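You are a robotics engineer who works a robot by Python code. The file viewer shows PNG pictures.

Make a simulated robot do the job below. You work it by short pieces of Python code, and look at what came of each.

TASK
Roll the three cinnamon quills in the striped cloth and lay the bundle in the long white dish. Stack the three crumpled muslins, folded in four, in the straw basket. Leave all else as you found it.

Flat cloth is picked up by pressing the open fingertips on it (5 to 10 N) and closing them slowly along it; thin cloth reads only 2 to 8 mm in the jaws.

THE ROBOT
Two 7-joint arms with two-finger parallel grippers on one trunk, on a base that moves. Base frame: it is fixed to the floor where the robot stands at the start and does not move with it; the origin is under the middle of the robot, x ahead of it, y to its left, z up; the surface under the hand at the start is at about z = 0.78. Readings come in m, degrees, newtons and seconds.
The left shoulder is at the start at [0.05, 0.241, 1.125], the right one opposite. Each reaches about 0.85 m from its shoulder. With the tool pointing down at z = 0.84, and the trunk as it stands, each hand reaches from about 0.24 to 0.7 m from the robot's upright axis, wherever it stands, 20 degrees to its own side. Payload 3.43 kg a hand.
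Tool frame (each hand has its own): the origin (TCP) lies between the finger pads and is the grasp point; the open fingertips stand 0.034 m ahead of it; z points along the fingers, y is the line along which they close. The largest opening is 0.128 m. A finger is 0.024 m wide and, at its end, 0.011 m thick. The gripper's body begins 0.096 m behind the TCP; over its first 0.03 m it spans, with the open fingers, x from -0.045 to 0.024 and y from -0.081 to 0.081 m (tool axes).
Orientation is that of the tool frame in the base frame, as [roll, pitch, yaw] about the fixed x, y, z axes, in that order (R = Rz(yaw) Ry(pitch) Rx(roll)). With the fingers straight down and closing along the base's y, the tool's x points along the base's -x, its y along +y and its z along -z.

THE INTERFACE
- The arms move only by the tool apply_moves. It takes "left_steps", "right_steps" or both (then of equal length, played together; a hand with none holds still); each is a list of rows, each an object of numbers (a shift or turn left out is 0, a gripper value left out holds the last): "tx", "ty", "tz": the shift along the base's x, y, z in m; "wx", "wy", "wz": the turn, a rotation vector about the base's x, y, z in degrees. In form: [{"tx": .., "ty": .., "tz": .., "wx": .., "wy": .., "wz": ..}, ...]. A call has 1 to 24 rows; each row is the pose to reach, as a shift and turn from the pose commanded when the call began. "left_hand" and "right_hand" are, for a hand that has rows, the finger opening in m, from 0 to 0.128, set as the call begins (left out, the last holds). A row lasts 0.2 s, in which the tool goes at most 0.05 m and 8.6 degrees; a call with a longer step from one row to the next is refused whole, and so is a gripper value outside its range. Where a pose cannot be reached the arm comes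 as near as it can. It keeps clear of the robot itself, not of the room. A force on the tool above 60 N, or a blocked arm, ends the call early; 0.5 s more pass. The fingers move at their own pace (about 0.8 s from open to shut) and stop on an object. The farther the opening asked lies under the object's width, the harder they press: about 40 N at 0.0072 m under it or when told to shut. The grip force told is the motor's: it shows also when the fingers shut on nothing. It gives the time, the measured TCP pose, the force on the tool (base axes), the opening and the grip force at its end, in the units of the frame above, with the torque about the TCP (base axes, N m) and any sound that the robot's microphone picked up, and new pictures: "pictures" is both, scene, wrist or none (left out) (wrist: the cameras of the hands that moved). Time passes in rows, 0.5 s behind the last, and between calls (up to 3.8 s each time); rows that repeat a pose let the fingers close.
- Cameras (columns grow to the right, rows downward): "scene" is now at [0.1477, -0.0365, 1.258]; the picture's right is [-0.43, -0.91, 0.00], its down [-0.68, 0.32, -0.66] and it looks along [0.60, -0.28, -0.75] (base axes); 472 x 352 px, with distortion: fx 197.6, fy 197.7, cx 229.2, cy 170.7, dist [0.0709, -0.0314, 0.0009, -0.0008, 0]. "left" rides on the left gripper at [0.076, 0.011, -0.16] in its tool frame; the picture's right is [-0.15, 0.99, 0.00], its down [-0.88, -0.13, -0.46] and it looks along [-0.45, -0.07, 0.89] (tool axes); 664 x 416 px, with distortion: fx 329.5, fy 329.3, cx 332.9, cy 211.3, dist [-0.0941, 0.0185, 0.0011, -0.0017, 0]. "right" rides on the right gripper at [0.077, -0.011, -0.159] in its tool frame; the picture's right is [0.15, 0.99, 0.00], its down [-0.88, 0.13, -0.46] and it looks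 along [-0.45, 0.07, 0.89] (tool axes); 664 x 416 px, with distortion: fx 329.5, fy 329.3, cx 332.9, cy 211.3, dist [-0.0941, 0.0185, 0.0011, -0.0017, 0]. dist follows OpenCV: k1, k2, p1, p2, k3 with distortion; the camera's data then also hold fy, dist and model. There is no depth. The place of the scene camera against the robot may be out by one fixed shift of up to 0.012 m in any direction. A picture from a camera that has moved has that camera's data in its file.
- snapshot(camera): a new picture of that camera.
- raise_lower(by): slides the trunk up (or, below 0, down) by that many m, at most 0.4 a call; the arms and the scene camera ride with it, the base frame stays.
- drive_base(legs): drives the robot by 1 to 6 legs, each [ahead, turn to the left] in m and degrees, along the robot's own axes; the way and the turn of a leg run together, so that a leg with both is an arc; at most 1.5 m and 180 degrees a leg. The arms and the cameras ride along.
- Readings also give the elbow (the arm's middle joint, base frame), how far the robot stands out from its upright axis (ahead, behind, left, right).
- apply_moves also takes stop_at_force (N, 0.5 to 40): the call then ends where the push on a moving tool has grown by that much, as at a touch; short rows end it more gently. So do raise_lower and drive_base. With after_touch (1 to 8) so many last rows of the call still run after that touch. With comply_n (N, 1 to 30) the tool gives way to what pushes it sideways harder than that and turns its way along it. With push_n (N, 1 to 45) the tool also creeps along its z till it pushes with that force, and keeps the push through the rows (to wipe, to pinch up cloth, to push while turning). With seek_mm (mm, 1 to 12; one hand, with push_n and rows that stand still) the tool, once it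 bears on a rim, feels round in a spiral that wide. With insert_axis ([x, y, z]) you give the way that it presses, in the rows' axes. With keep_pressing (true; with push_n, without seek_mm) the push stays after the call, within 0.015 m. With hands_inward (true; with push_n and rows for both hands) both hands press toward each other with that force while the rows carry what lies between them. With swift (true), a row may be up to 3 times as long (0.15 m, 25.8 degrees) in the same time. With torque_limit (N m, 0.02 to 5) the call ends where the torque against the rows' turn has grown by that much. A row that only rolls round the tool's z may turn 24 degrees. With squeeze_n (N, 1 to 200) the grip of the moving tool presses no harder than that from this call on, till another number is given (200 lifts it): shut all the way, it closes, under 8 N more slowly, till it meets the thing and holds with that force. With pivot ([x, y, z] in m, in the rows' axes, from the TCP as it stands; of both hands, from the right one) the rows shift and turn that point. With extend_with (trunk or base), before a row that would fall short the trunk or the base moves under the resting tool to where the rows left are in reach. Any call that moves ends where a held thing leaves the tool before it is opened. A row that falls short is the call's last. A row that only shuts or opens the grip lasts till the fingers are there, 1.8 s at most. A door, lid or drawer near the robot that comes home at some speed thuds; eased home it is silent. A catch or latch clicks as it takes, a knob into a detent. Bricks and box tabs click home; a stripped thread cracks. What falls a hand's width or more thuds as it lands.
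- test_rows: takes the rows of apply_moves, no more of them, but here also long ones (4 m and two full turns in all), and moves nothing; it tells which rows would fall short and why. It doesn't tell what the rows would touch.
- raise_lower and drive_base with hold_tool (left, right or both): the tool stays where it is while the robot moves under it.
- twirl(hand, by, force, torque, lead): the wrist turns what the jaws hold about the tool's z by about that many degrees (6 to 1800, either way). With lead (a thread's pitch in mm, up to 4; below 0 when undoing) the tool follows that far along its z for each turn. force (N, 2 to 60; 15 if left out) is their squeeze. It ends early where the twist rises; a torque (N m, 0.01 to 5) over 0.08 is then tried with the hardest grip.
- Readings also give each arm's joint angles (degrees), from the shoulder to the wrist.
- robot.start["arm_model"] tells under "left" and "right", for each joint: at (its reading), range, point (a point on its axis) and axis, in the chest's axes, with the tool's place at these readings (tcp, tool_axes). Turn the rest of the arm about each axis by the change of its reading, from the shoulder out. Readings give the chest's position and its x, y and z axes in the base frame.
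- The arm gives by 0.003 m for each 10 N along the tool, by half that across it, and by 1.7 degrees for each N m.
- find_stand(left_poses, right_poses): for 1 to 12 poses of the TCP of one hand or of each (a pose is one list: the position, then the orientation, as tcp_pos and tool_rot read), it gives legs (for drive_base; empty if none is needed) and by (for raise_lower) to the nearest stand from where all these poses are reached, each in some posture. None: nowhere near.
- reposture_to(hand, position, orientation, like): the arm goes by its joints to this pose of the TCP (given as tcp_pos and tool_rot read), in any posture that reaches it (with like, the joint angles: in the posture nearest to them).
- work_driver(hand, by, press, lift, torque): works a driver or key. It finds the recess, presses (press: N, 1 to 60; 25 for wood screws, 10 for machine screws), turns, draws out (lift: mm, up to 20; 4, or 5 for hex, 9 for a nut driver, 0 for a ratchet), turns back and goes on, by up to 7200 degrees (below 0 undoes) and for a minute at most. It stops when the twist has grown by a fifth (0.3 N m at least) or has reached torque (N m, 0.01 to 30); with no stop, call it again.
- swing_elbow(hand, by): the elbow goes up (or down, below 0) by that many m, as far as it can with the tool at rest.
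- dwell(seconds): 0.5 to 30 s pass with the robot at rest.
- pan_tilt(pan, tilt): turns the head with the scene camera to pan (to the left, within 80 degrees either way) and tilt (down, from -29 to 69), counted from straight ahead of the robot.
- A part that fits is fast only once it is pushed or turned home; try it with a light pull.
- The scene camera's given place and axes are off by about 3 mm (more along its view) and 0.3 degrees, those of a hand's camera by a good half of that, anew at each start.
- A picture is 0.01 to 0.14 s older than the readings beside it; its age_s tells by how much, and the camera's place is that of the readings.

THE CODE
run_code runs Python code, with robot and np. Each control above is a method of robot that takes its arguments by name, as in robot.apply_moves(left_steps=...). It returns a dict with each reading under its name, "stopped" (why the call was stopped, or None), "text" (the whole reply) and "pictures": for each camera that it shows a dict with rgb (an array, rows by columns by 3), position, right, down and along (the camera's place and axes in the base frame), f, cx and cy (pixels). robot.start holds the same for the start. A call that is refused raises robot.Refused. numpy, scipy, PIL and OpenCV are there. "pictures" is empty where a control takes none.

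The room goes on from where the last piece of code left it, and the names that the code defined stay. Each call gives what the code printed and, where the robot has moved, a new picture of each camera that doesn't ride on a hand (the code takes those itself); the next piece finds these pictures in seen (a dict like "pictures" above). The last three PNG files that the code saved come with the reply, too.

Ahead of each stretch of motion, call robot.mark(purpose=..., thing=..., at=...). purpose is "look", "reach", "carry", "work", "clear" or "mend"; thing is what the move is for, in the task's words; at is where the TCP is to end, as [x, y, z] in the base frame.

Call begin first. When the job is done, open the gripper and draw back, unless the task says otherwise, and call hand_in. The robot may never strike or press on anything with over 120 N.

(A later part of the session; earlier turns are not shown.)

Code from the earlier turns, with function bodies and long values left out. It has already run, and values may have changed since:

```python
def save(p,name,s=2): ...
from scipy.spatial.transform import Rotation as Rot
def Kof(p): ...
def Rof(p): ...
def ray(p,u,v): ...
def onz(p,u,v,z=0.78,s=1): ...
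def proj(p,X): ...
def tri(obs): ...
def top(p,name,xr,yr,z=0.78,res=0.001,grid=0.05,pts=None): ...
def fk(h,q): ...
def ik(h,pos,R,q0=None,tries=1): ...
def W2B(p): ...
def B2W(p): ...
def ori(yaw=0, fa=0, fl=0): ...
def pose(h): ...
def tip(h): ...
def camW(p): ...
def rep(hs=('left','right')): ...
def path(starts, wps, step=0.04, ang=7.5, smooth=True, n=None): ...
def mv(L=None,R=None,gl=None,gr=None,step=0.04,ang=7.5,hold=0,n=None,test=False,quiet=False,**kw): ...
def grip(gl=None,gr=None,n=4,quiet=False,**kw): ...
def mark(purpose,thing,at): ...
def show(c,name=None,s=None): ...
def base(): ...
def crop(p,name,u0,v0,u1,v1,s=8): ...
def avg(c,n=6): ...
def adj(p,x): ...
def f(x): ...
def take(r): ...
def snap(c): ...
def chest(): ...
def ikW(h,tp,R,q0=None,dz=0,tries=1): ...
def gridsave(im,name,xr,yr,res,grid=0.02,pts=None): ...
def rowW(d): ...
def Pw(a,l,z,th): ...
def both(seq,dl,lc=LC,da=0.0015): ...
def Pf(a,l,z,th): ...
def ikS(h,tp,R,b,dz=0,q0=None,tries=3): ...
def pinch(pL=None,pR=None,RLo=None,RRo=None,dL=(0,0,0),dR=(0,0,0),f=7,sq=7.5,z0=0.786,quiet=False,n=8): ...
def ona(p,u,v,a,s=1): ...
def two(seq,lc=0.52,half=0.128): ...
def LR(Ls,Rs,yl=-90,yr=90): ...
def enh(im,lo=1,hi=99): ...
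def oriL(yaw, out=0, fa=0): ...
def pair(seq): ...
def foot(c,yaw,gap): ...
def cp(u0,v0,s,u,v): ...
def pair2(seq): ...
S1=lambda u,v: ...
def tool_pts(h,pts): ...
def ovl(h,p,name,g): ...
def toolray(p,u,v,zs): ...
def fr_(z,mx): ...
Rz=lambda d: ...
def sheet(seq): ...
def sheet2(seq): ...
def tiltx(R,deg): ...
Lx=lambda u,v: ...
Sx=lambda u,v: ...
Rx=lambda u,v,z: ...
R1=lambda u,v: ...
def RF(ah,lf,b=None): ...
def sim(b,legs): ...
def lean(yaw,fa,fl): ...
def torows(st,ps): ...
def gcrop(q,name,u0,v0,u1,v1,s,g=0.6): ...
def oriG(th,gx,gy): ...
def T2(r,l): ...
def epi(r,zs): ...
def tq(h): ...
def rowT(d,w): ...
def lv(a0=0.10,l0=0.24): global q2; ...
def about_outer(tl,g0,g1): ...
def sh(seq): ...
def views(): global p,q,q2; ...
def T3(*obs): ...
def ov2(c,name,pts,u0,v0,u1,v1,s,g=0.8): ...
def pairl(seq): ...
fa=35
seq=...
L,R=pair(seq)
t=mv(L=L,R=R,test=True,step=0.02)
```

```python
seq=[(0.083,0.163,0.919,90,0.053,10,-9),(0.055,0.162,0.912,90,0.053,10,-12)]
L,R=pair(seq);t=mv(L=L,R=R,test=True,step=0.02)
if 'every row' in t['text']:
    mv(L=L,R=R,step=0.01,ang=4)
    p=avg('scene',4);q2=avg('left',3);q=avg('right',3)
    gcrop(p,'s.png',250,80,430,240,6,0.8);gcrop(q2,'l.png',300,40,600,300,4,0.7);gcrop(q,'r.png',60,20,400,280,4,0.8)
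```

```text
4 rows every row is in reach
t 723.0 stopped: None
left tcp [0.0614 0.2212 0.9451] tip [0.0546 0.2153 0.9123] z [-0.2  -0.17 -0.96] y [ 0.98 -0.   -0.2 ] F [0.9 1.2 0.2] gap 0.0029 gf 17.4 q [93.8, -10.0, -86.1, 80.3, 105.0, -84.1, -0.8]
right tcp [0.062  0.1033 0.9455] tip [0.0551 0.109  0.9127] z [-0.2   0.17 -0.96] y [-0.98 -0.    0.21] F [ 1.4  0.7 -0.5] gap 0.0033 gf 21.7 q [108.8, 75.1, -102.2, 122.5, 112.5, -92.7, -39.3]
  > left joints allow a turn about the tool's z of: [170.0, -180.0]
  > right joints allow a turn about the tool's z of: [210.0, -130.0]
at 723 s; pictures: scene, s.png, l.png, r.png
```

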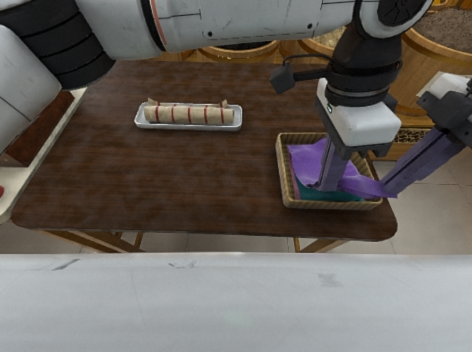

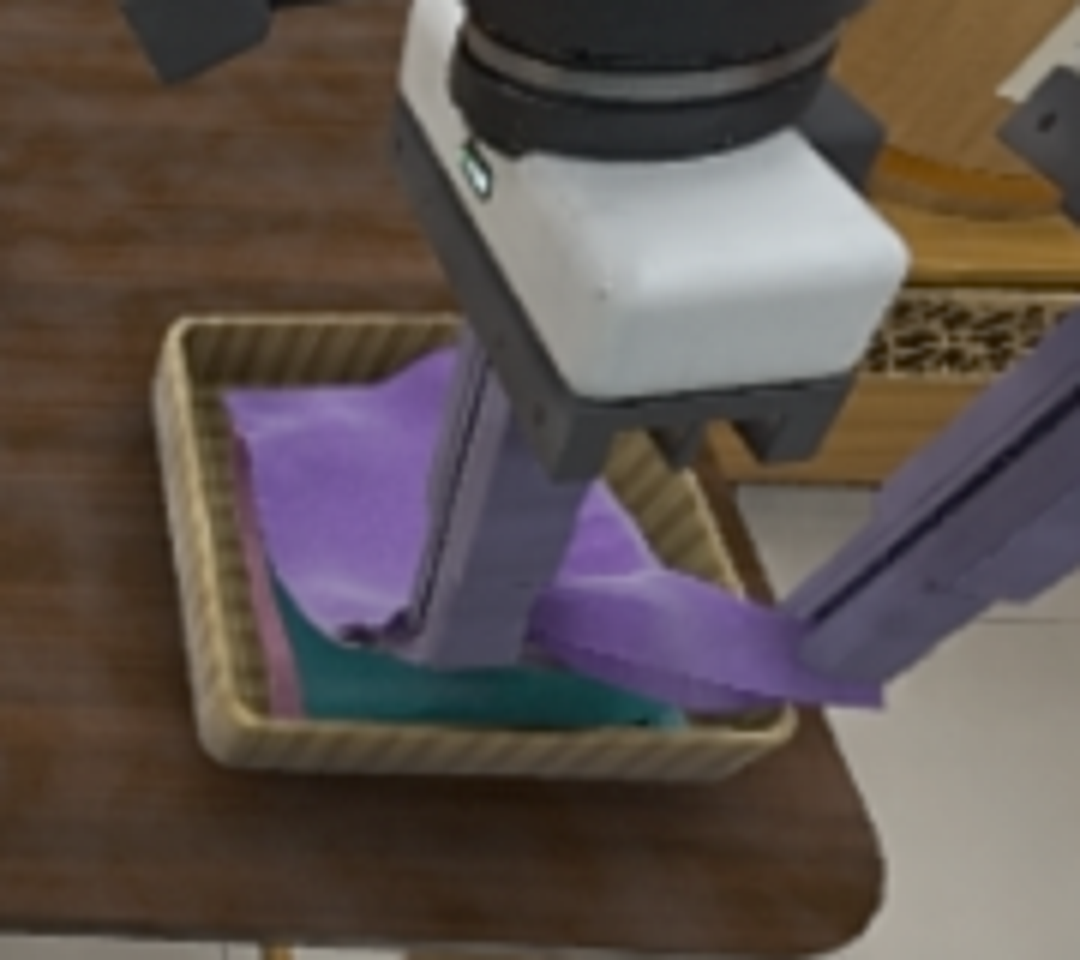

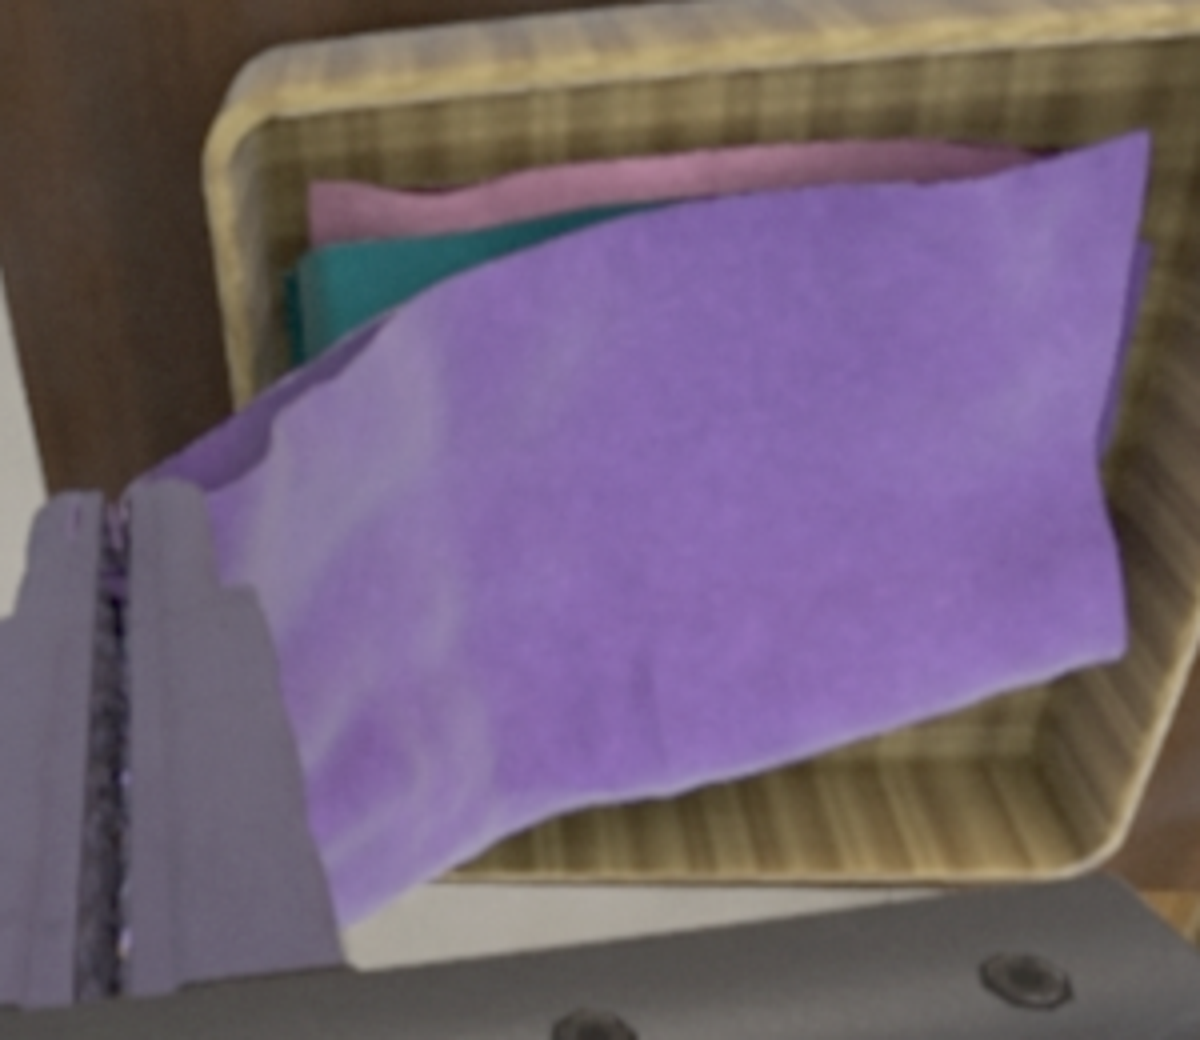

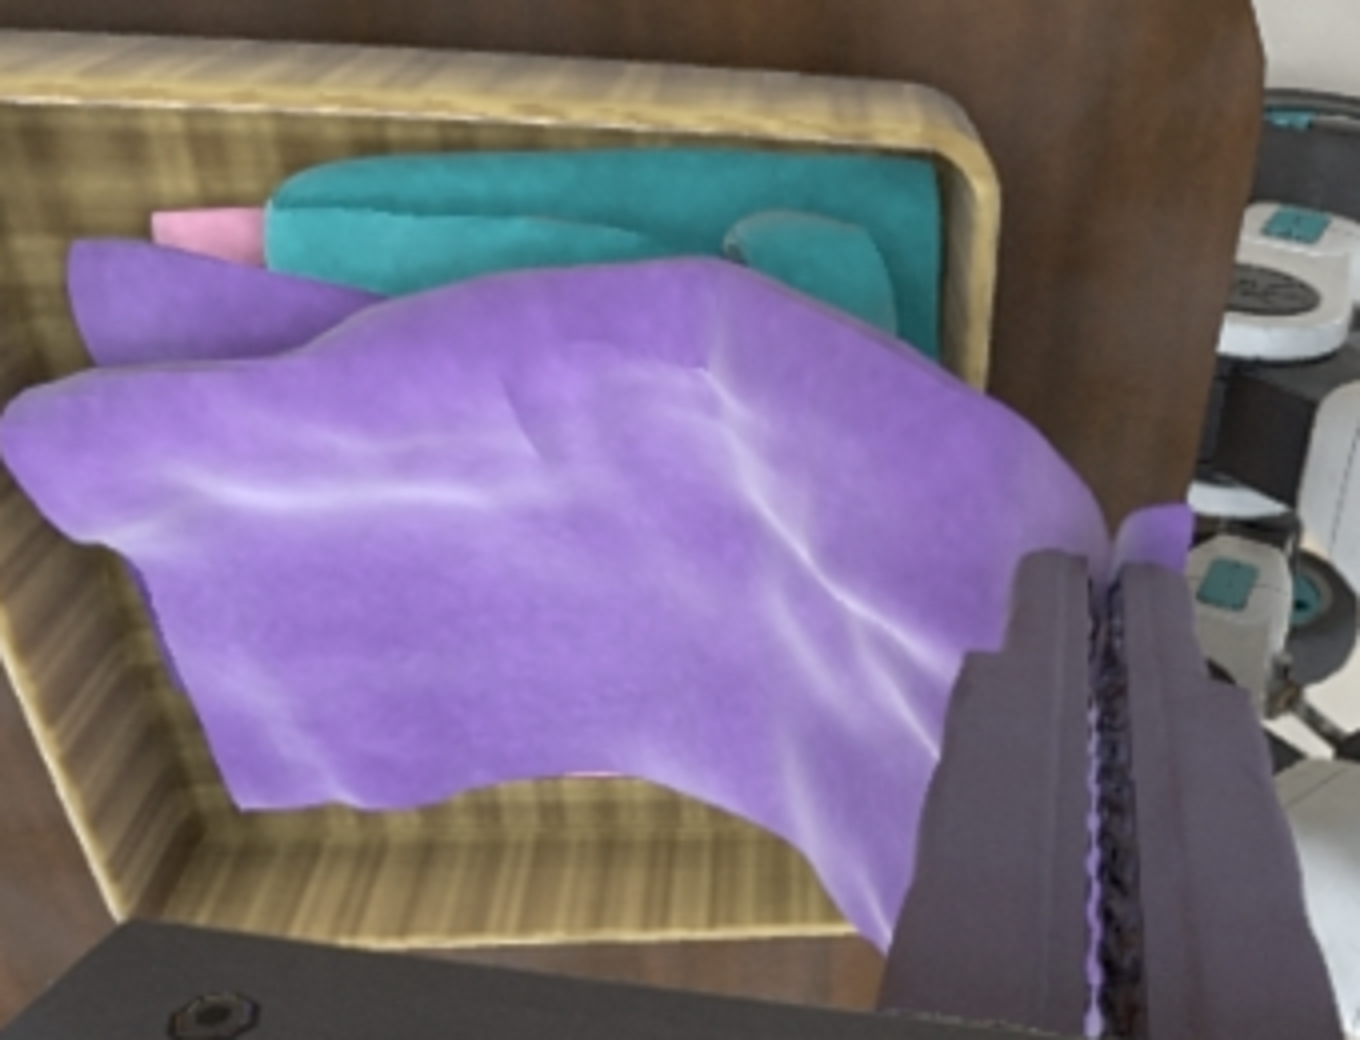

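```python
print('top corner',T3((q2,cp(300,40,4,1148,128)),(q,cp(60,20,4,240,810)),(p,cp(250,80,6,222,395))))
print('under corner',onz(q2,*cp(300,40,4,1150,243),0.785).round(3))
print('upper lobe',T3((q2,cp(300,40,4,1125,650)),(q,cp(60,20,4,5,430))))
print('under lobe',onz(q,*cp(60,20,4,72,245),0.79).round(3))
top(q2,'l.png',(0.04,0.28),(0.03,0.28),z=0.797,res=0.0003,grid=0.02)
top(q,'r.png',(0.04,0.28),(0.03,0.28),z=0.80,res=0.0003,grid=0.02)
```

```text
top corner (array([0.2417, 0.2375, 0.7975]), array([0.0012, 0.0014, 0.0019]))
under corner [0.254 0.21  0.785]
upper lobe (array([0.2577, 0.1248, 0.8149]), array([0.0021, 0.0021]))
under lobe [0.245 0.095 0.79 ]
at 723 s; pictures: l.png, r.png
```

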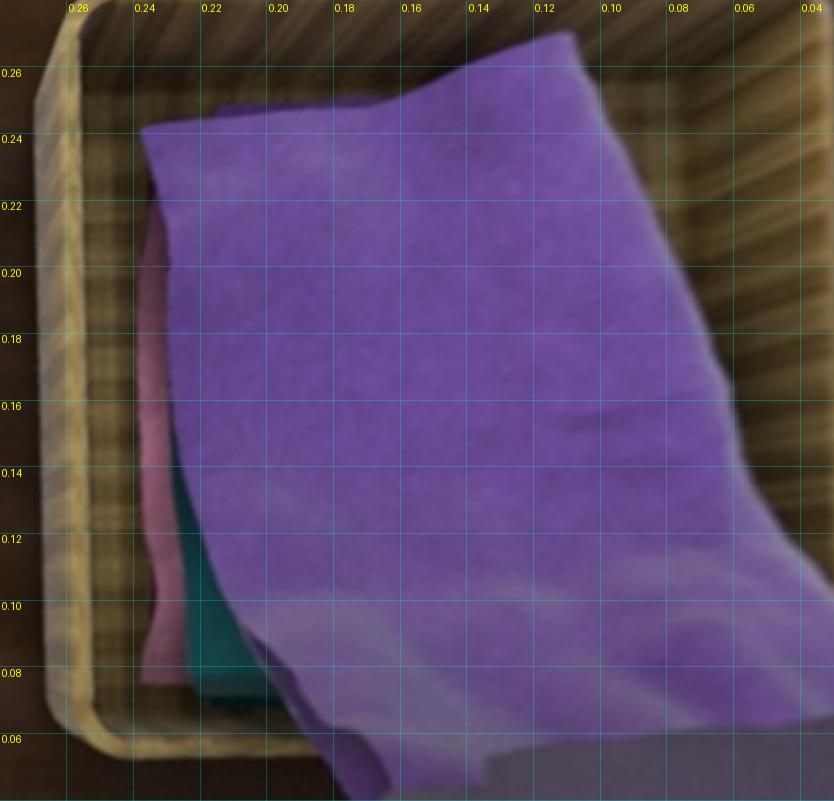

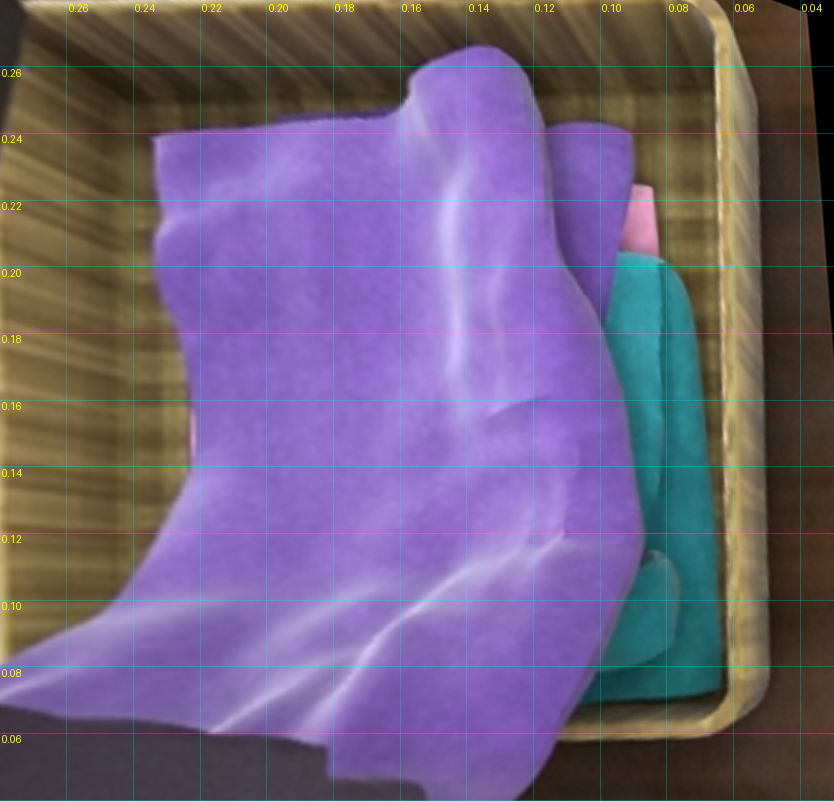

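```python
seq=[(0.032,0.156,0.912,90,0.053,10,-14)]
L,R=pair(seq);t=mv(L=L,R=R,test=True,step=0.02)
if 'every row' in t['text']:
    mv(L=L,R=R,step=0.009,ang=4)
    p=avg('scene',4);q2=avg('left',3);q=avg('right',3)
    top(q2,'l.png',(0.04,0.28),(0.03,0.28),z=0.797,res=0.0003,grid=0.02)
    top(q,'r.png',(0.04,0.28),(0.03,0.28),z=0.80,res=0.0003,grid=0.02)
```

```text
2 rows every row is in reach
t 724.5 stopped: None
left tcp [0.0407 0.2153 0.9442] tip [0.0325 0.2094 0.9117] z [-0.24 -0.17 -0.95] y [ 0.97 -0.   -0.25] F [ 0.4  1.6 -0.1] gap 0.0029 gf 17.0 q [92.8, -10.9, -85.5, 81.3, 106.1, -84.1, 1.4]
right tcp [0.0402 0.0967 0.9444] tip [0.032  0.1027 0.912 ] z [-0.24  0.18 -0.95] y [-0.97  0.    0.24] F [-0.2  0.5 -0.5] gap 0.0033 gf 21.7 q [108.4, 78.4, -101.9, 124.9, 113.9, -94.4, -39.2]
  > left joints allow a turn about the tool's z of: [170.0, -180.0]
  > right joints allow a turn about the tool's z of: [210.0, -130.0]
at 724 s; pictures: scene, l.png, r.png
```

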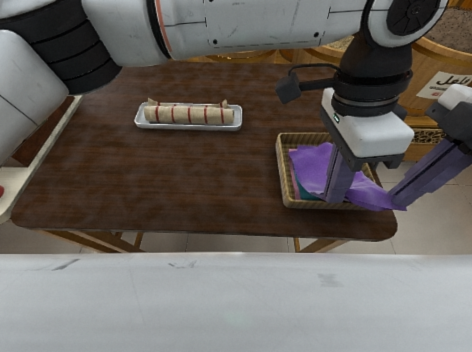

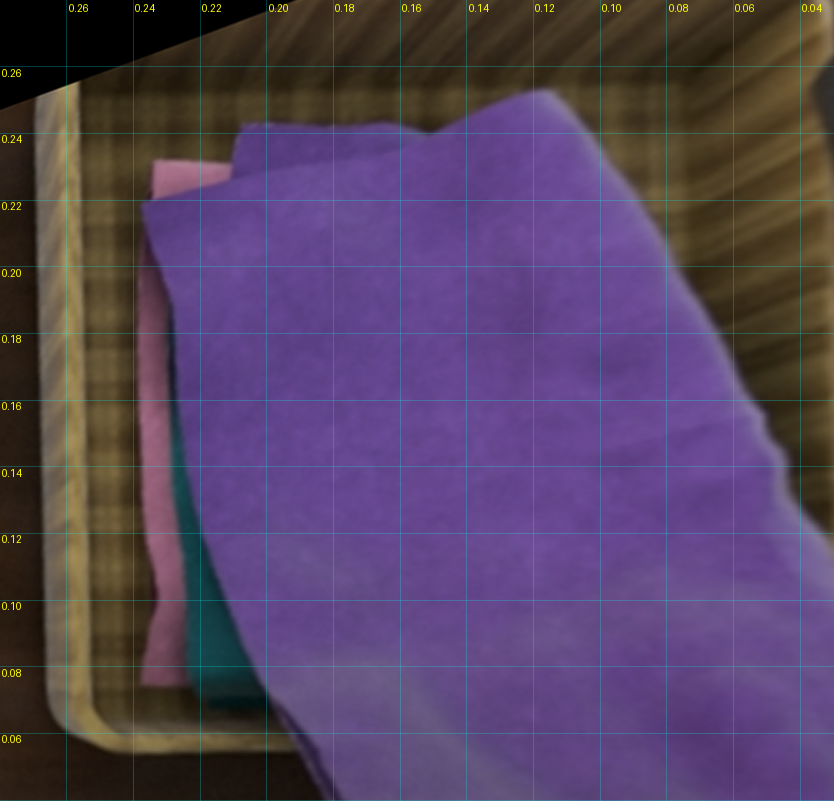

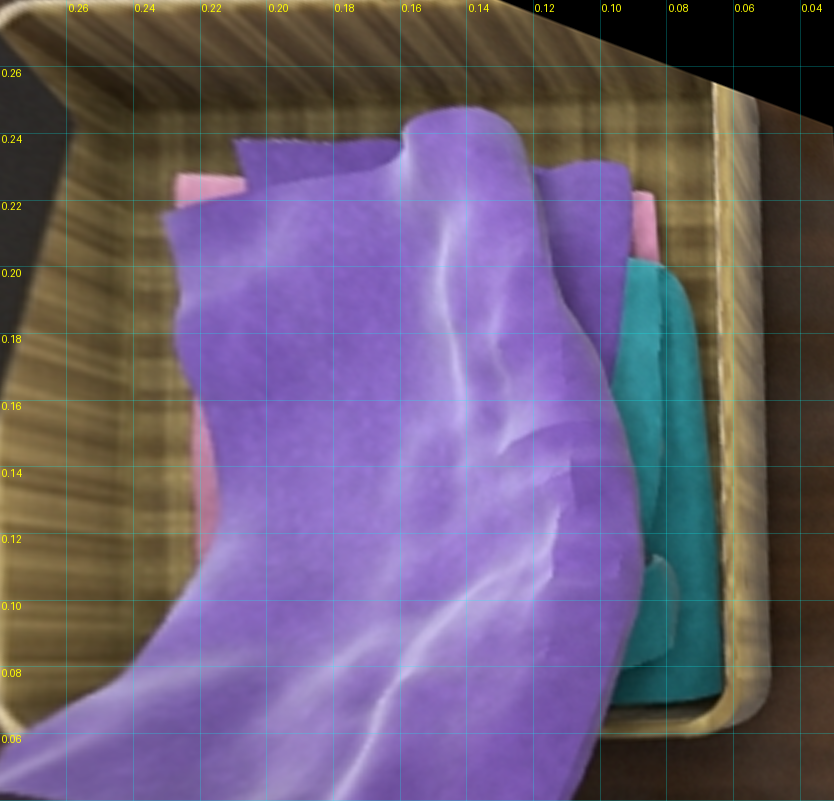

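```python
seq=[(0.022,0.155,0.911,90,0.053,10,-14),(0.065,0.158,0.92,90,0.053,10,-10),(0.10,0.161,0.885,90,0.053,10,-15),(0.135,0.163,0.85,90,0.053,10,-20),(0.156,0.164,0.828,90,0.053,10,-22)]
L,R=pair(seq);t=mv(L=L,R=R,test=True,step=0.015)
if 'every row' in t['text']:
    mark('work','purple muslin: second fold in the basket',[0.156,0.217,0.828])
    mv(L=L,R=R,step=0.014,ang=5)
    p=avg('scene',4);q2=avg('left',3);q=avg('right',3)
    gcrop(p,'s.png',260,100,410,230,7,0.8);gcrop(q2,'l.png',60,0,600,300,3,0.7);gcrop(q,'r.png',60,0,600,300,3,0.8)
```

```text
14 rows left hand would fall short: row 12, 13, 14 (row 12: the arm would meet the robot's body; short by 0.011 m and 1.0 degrees; no clear posture reaches the last pose from here; it does with the base 0.1 m ahead and 0.0 to the left; it does with the tool turned by [-15.0, 2.0, 2.0] degrees about the base axes; with extend_with the robot looks for a place from which the rows are in reach)
at 724 s; pictures: scene
```

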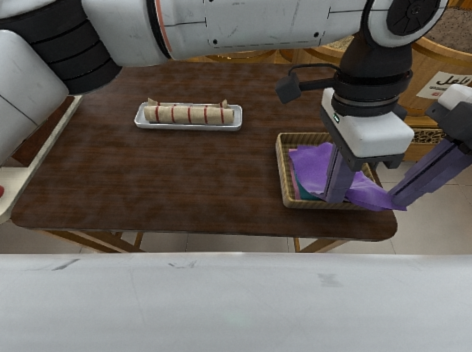

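```python
ok=None
for fa,out in((-14,13),(-10,12),(-6,12)):
    seq=[(0.022,0.155,0.911,90,0.053,10,-14),(0.065,0.158,0.92,90,0.053,10,-10),(0.10,0.161,0.885,90,0.053,11,min(-10,fa+2) if fa<-8 else -8),(0.135,0.163,0.85,90,0.053,out,fa),(0.156,0.164,0.828,90,0.053,out,fa)]
    L,R=pair(seq+[(0.172,0.164,0.808,90,0.053,out,fa)]);t=mv(L=L,R=R,test=True,step=0.015)
    if 'every row' in t['text']: ok=seq;break
if ok:
    print(fa,out);L,R=pair(ok)
    mark('work','purple muslin: second fold in the basket',[0.156,0.217,0.828])
    mv(L=L,R=R,step=0.014,ang=5)
    p=avg('scene',4);q2=avg('left',3);q=avg('right',3)
    gcrop(p,'s.png',260,100,410,230,7,0.8);gcrop(q2,'l.png',60,0,600,300,3,0.7);gcrop(q,'r.png',60,0,600,300,3,0.8)
```

```text
15 rows every row is in reach
-14 13
t 728.2 stopped: None
left tcp [0.1636 0.2244 0.8601] tip [0.1557 0.2169 0.8279] z [-0.23 -0.22 -0.95] y [ 0.97  0.   -0.24] F [-0.5  2.  -0.4] gap 0.0029 gf 17.2 q [84.3, -13.8, -90.6, 53.2, 103.0, -81.5, -24.9]
right tcp [0.1642 0.1038 0.8596] tip [0.1563 0.1112 0.8274] z [-0.23  0.22 -0.95] y [-0.97  0.    0.24] F [-0.   0.6  0.3] gap 0.0033 gf 21.4 q [97.1, 59.9, -107.7, 96.3, 110.8, -81.6, -54.0]
  > left joints allow a turn about the tool's z of: [140.0, -200.0]
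  > right joints allow a turn about the tool's z of: [230.0, -120.0]
at 728 s; pictures: scene, s.png, l.png, r.png
```

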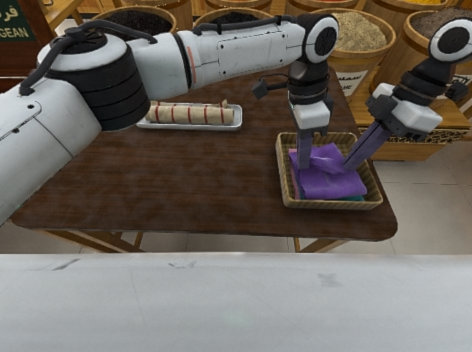

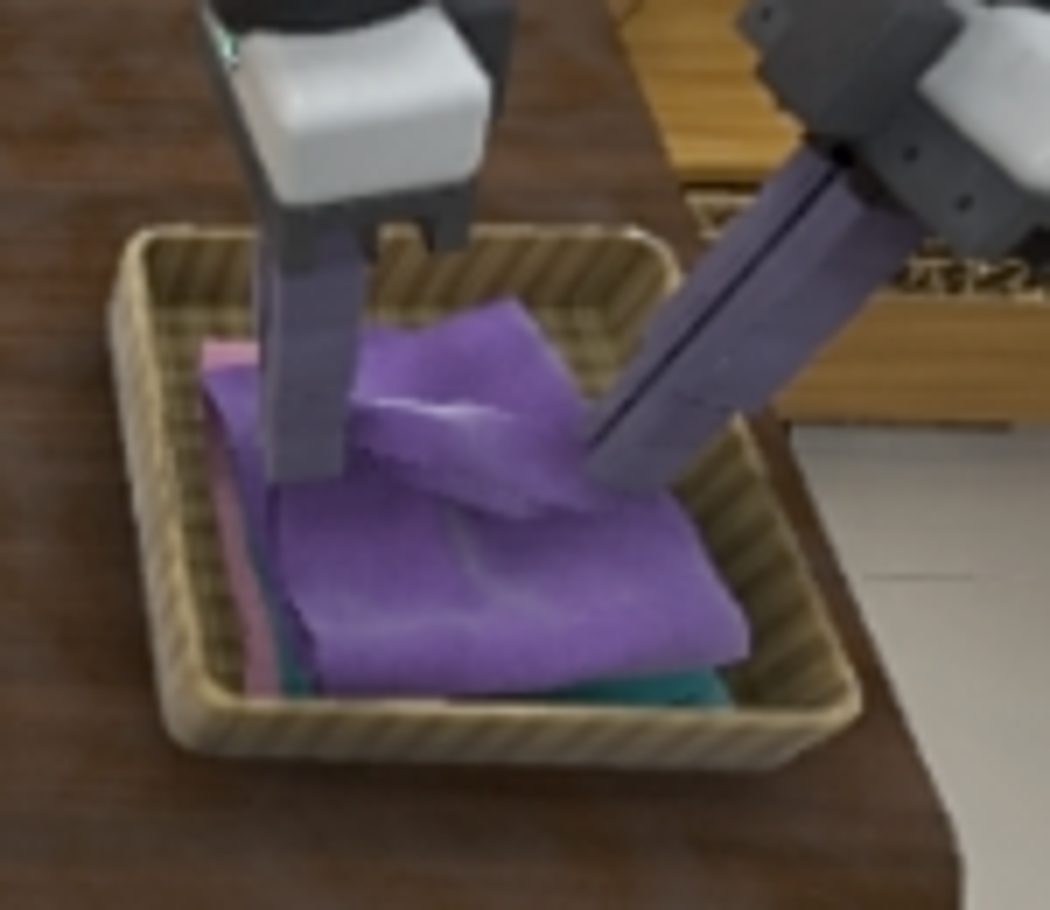

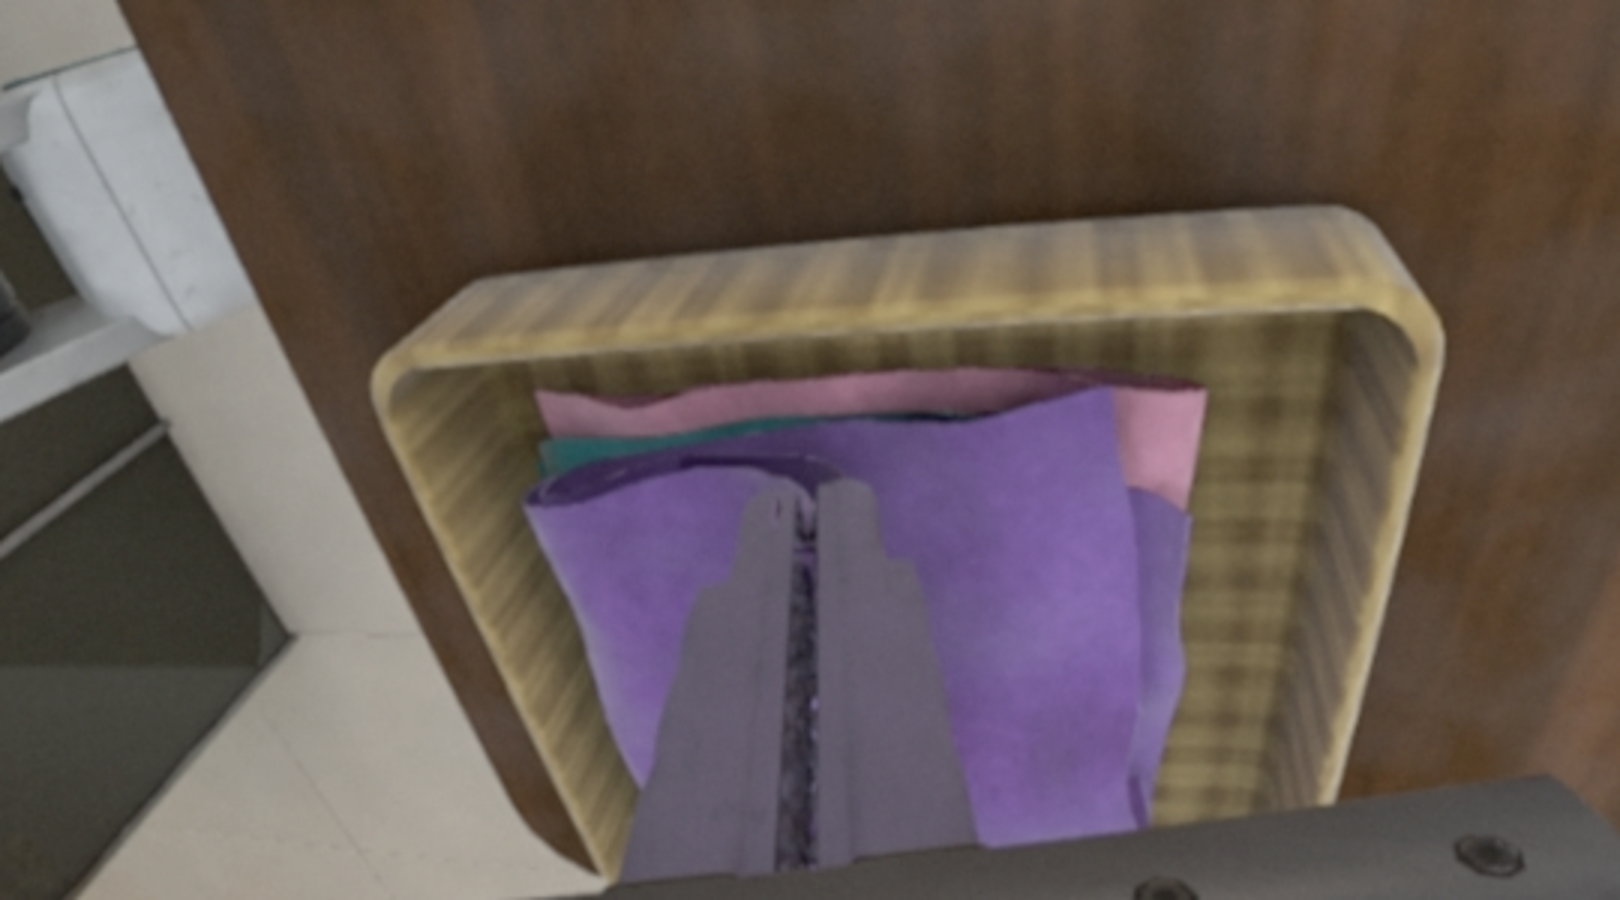

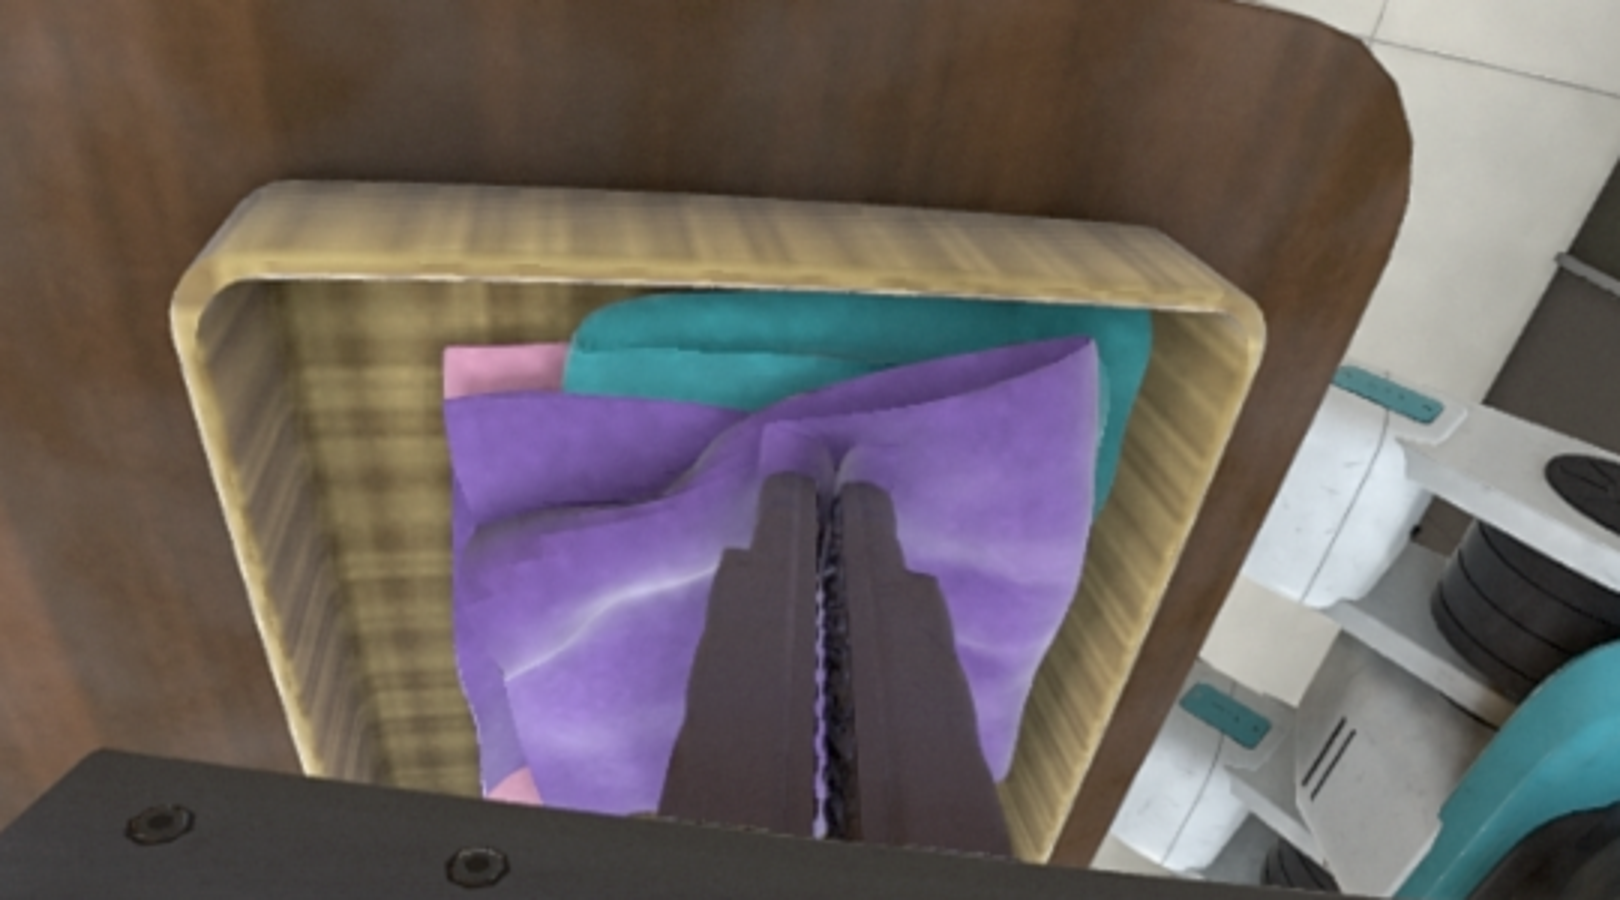

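```python
top(q2,'l.png',(0.04,0.28),(0.03,0.28),z=0.80,res=0.0003,grid=0.02)
gcrop(q,'r.png',270,100,440,230,8,0.7)
print('fold left',T3((q2,cp(60,0,3,527,503)),(p,cp(260,100,7,318,660))))
print('fold right',T3((q,cp(60,0,3,1092,338)),(p,cp(260,100,7,748,645))))
print('top corner',T3((q2,cp(60,0,3,1112,387)),(p,cp(260,100,7,200,372))))
print('under corner',onz(q2,*cp(60,0,3,1190,513),0.79).round(3))
print('under lobe',onz(q,*cp(60,0,3,443,400),0.797).round(3))
print('upper lobe',T3((q,cp(60,0,3,470,540)),(p,cp(260,100,7,515,300))))
```

```text
fold left (array([0.0818, 0.2193, 0.818 ]), array([0.0011, 0.0011]))
fold right (array([0.0976, 0.0695, 0.8091]), array([0.0003, 0.0003]))
top corner (array([0.2142, 0.2371, 0.8015]), array([0.0003, 0.0003]))
under corner [0.234 0.199 0.79 ]
under lobe [0.231 0.095 0.797]
upper lobe (array([0.231 , 0.1175, 0.8212]), array([0.0059, 0.0059]))
at 728 s; pictures: l.png, r.png
```

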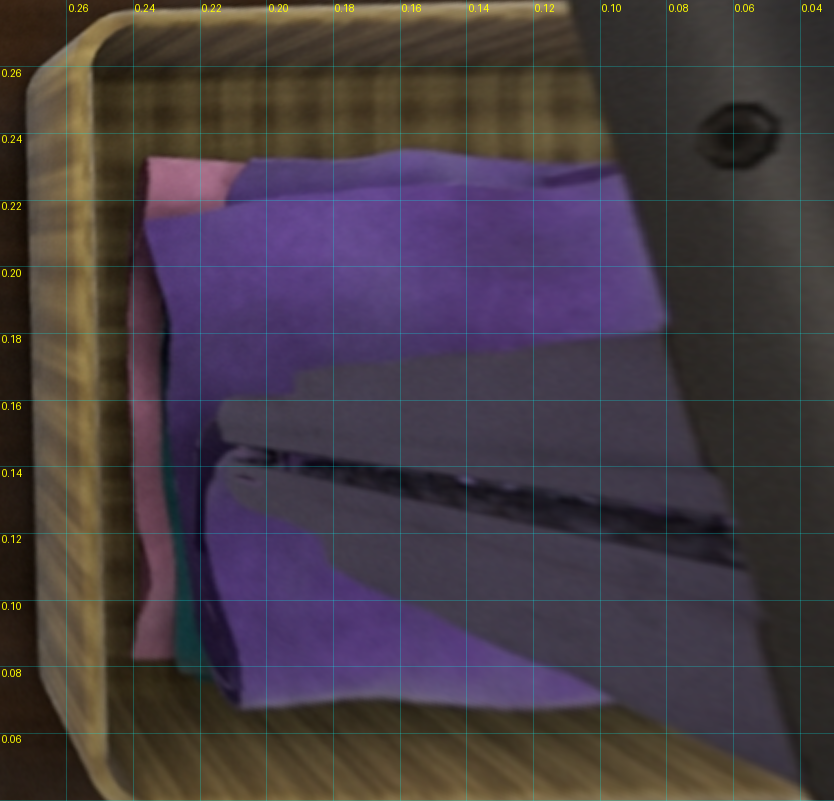

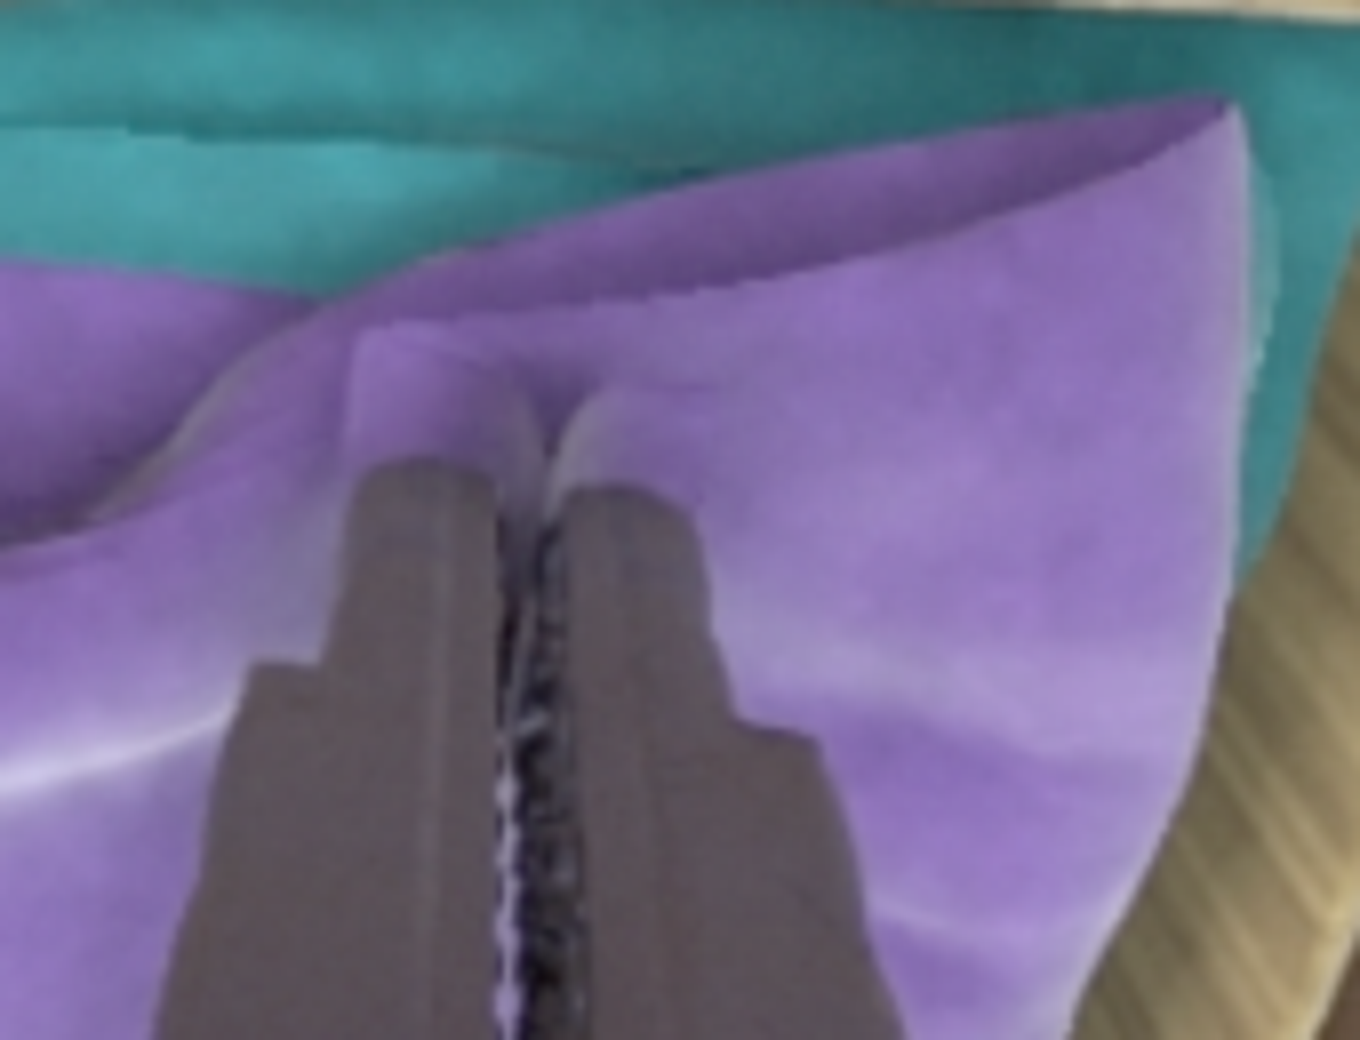

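```python
RL_=oriL(-90,12,0);RR_=oriL(90,12,0)
L=[((0.167,0.2185,0.813),RL_)];R=[((0.161,0.1125,0.819),RR_)]
L2=[((0.197,0.2185,0.818),oriL(-90,12,6))];R2=[((0.191,0.1125,0.824),oriL(90,12,6))]
t=mv(L=L+L2,R=R+R2,test=True)
if 'every row' in t['text']:
    mv(L=L,R=R,step=0.01,ang=5,quiet=True)
    mark('clear','purple muslin',L2[0][0])
    mv(L=L2,R=R2,gl=0.062,gr=0.062,n=3)
    p=avg('scene',4);q2=avg('left',3);q=avg('right',3)
    gcrop(p,'s.png',270,110,400,220,8,0.8);gcrop(q2,'l.png',150,90,470,290,4,0.7);gcrop(q,'r.png',200,80,520,280,4,0.8)
```

```text
4 rows every row is in reach
t 730.9 stopped: None
left tcp [0.1936 0.226  0.8511] tip [0.1973 0.2191 0.818 ] z [ 0.11 -0.2  -0.97] y [ 0.99 -0.    0.11] F [0.4 0.7 0.2] gap 0.0621 gf 0.0 q [88.4, -10.3, -97.9, 68.5, 87.7, -69.5, -13.2]
right tcp [0.1874 0.1052 0.8574] tip [0.1911 0.1124 0.8244] z [ 0.11  0.21 -0.97] y [-0.99 -0.   -0.11] F [-1.7  0.6 -1.5] gap 0.0619 gf 0.1 q [96.8, 68.3, -106.6, 110.6, 93.5, -66.5, -48.1]
  > left joints allow a turn about the tool's z of: [150.0, -180.0]
  > right joints allow a turn about the tool's z of: [220.0, -120.0]
at 731 s; pictures: scene, s.png, l.png, r.png
```

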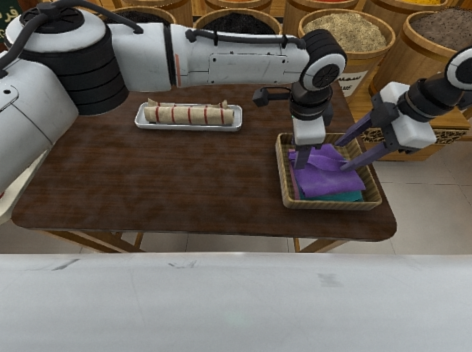

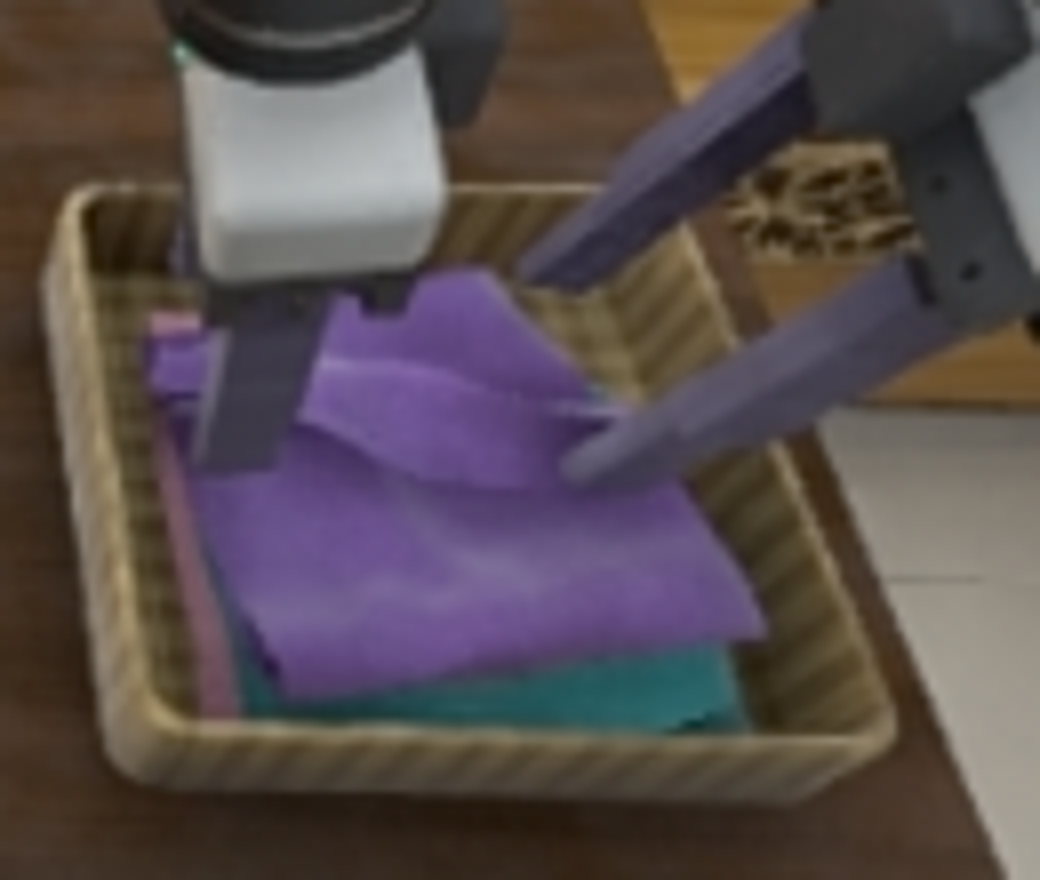

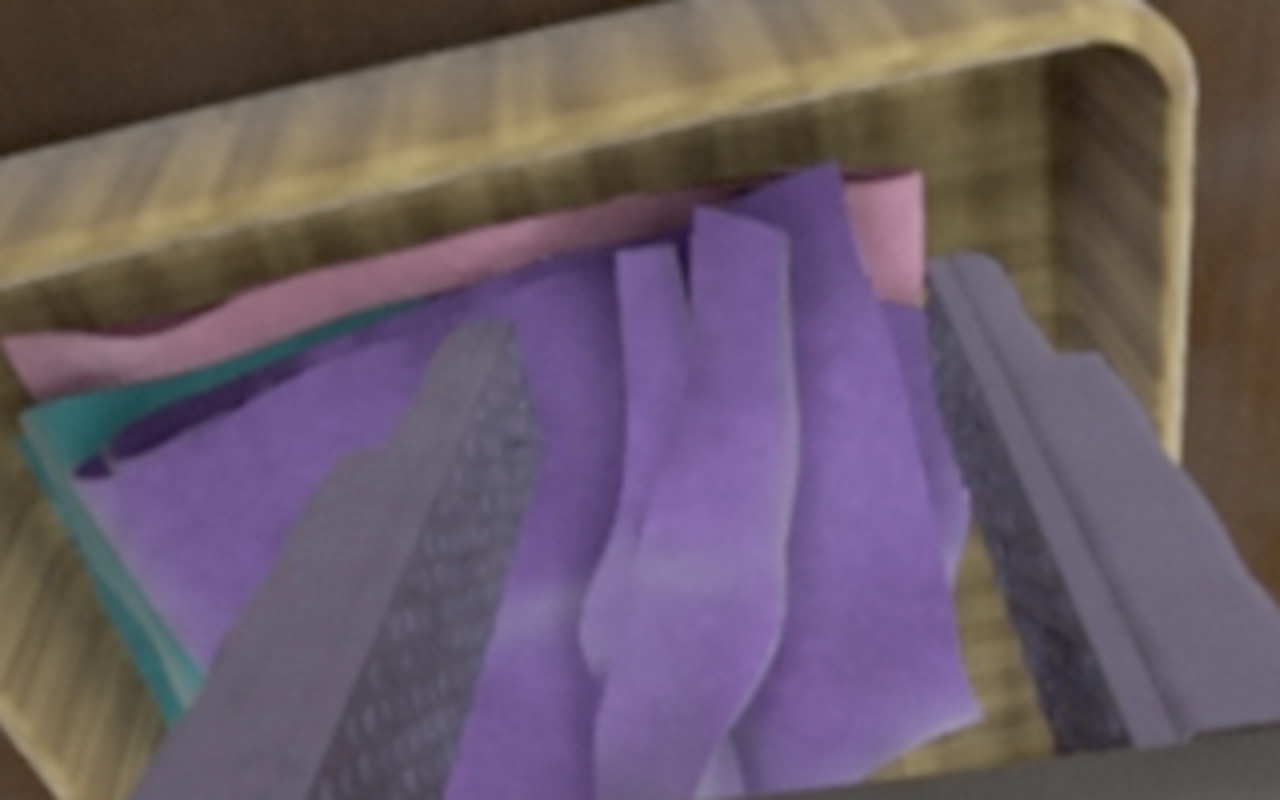

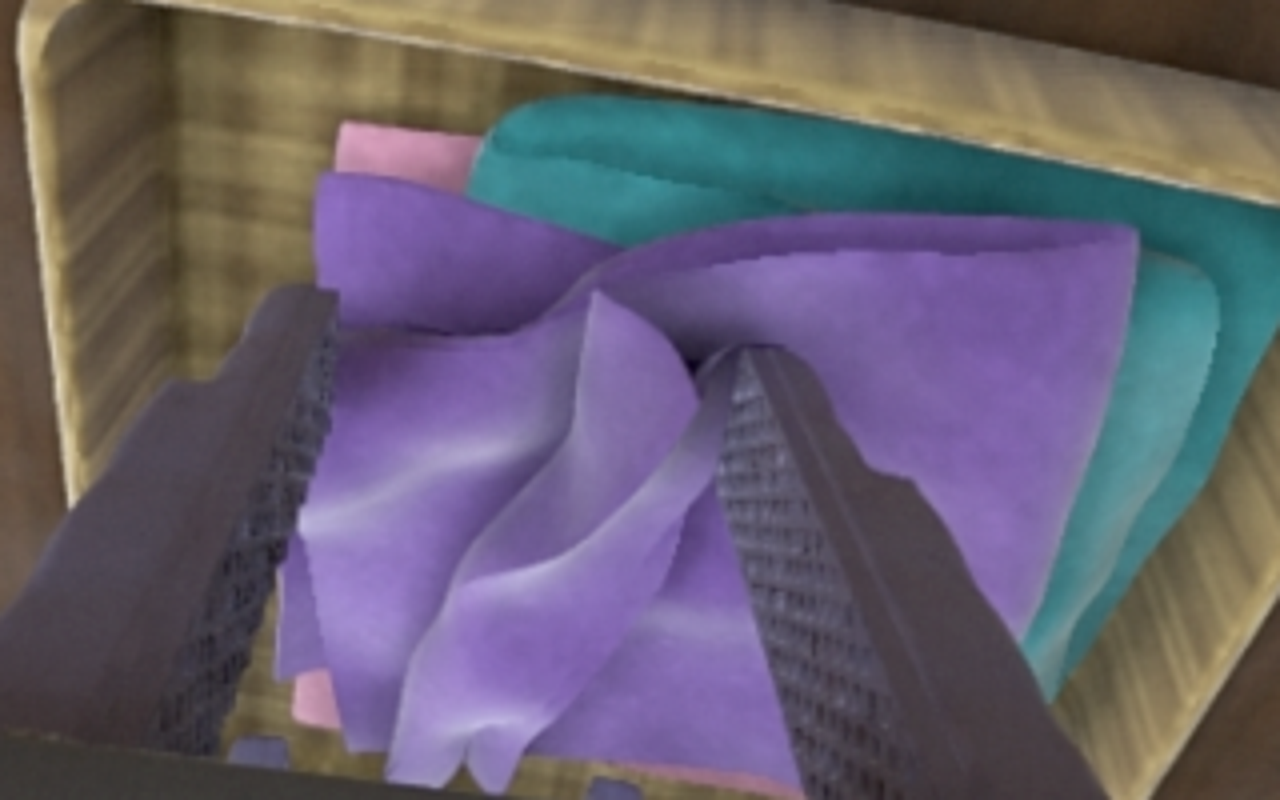

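```python
q2g=dict(q2);q2g['rgb']=(255*(q2['rgb']/255)**0.7).astype(np.uint8)
top(q2g,'l.png',(0.06,0.26),(0.05,0.26),z=0.806,res=0.00022,grid=0.02)
top(q,'r.png',(0.06,0.26),(0.05,0.26),z=0.815,res=0.00022,grid=0.02)
print('left curl A far',T3((q2,cp(150,90,4,785,232)),(q,cp(200,80,4,388,780))))
print('left curl A near',T3((q2,cp(150,90,4,698,205)),(q,cp(200,80,4,445,790))))
print('left curl B near',T3((q2,cp(150,90,4,617,252)),(q,cp(200,80,4,505,793))))
print('right kink',T3((q,cp(200,80,4,595,290)),(p,cp(270,110,8,635,412))))
print('fold right',T3((q,cp(200,80,4,1138,232)),(p,cp(270,110,8,766,635))))
print('fold left',T3((q2,cp(150,90,4,78,472)),(p,cp(270,110,8,285,692))))
```

```text
left curl A far (array([0.209 , 0.2326, 0.8042]), array([0., 0.]))
left curl A near (array([0.1962, 0.2379, 0.7994]), array([0.0001, 0.0001]))
left curl B near (array([0.1821, 0.2331, 0.8006]), array([0.0002, 0.0002]))
right kink (array([0.1825, 0.0911, 0.8191]), array([0.0021, 0.0021]))
fold right (array([0.1065, 0.069 , 0.8098]), array([0.0008, 0.0008]))
fold left (array([0.0838, 0.2133, 0.8035]), array([0.0014, 0.0014]))
at 731 s; pictures: l.png, r.png
```

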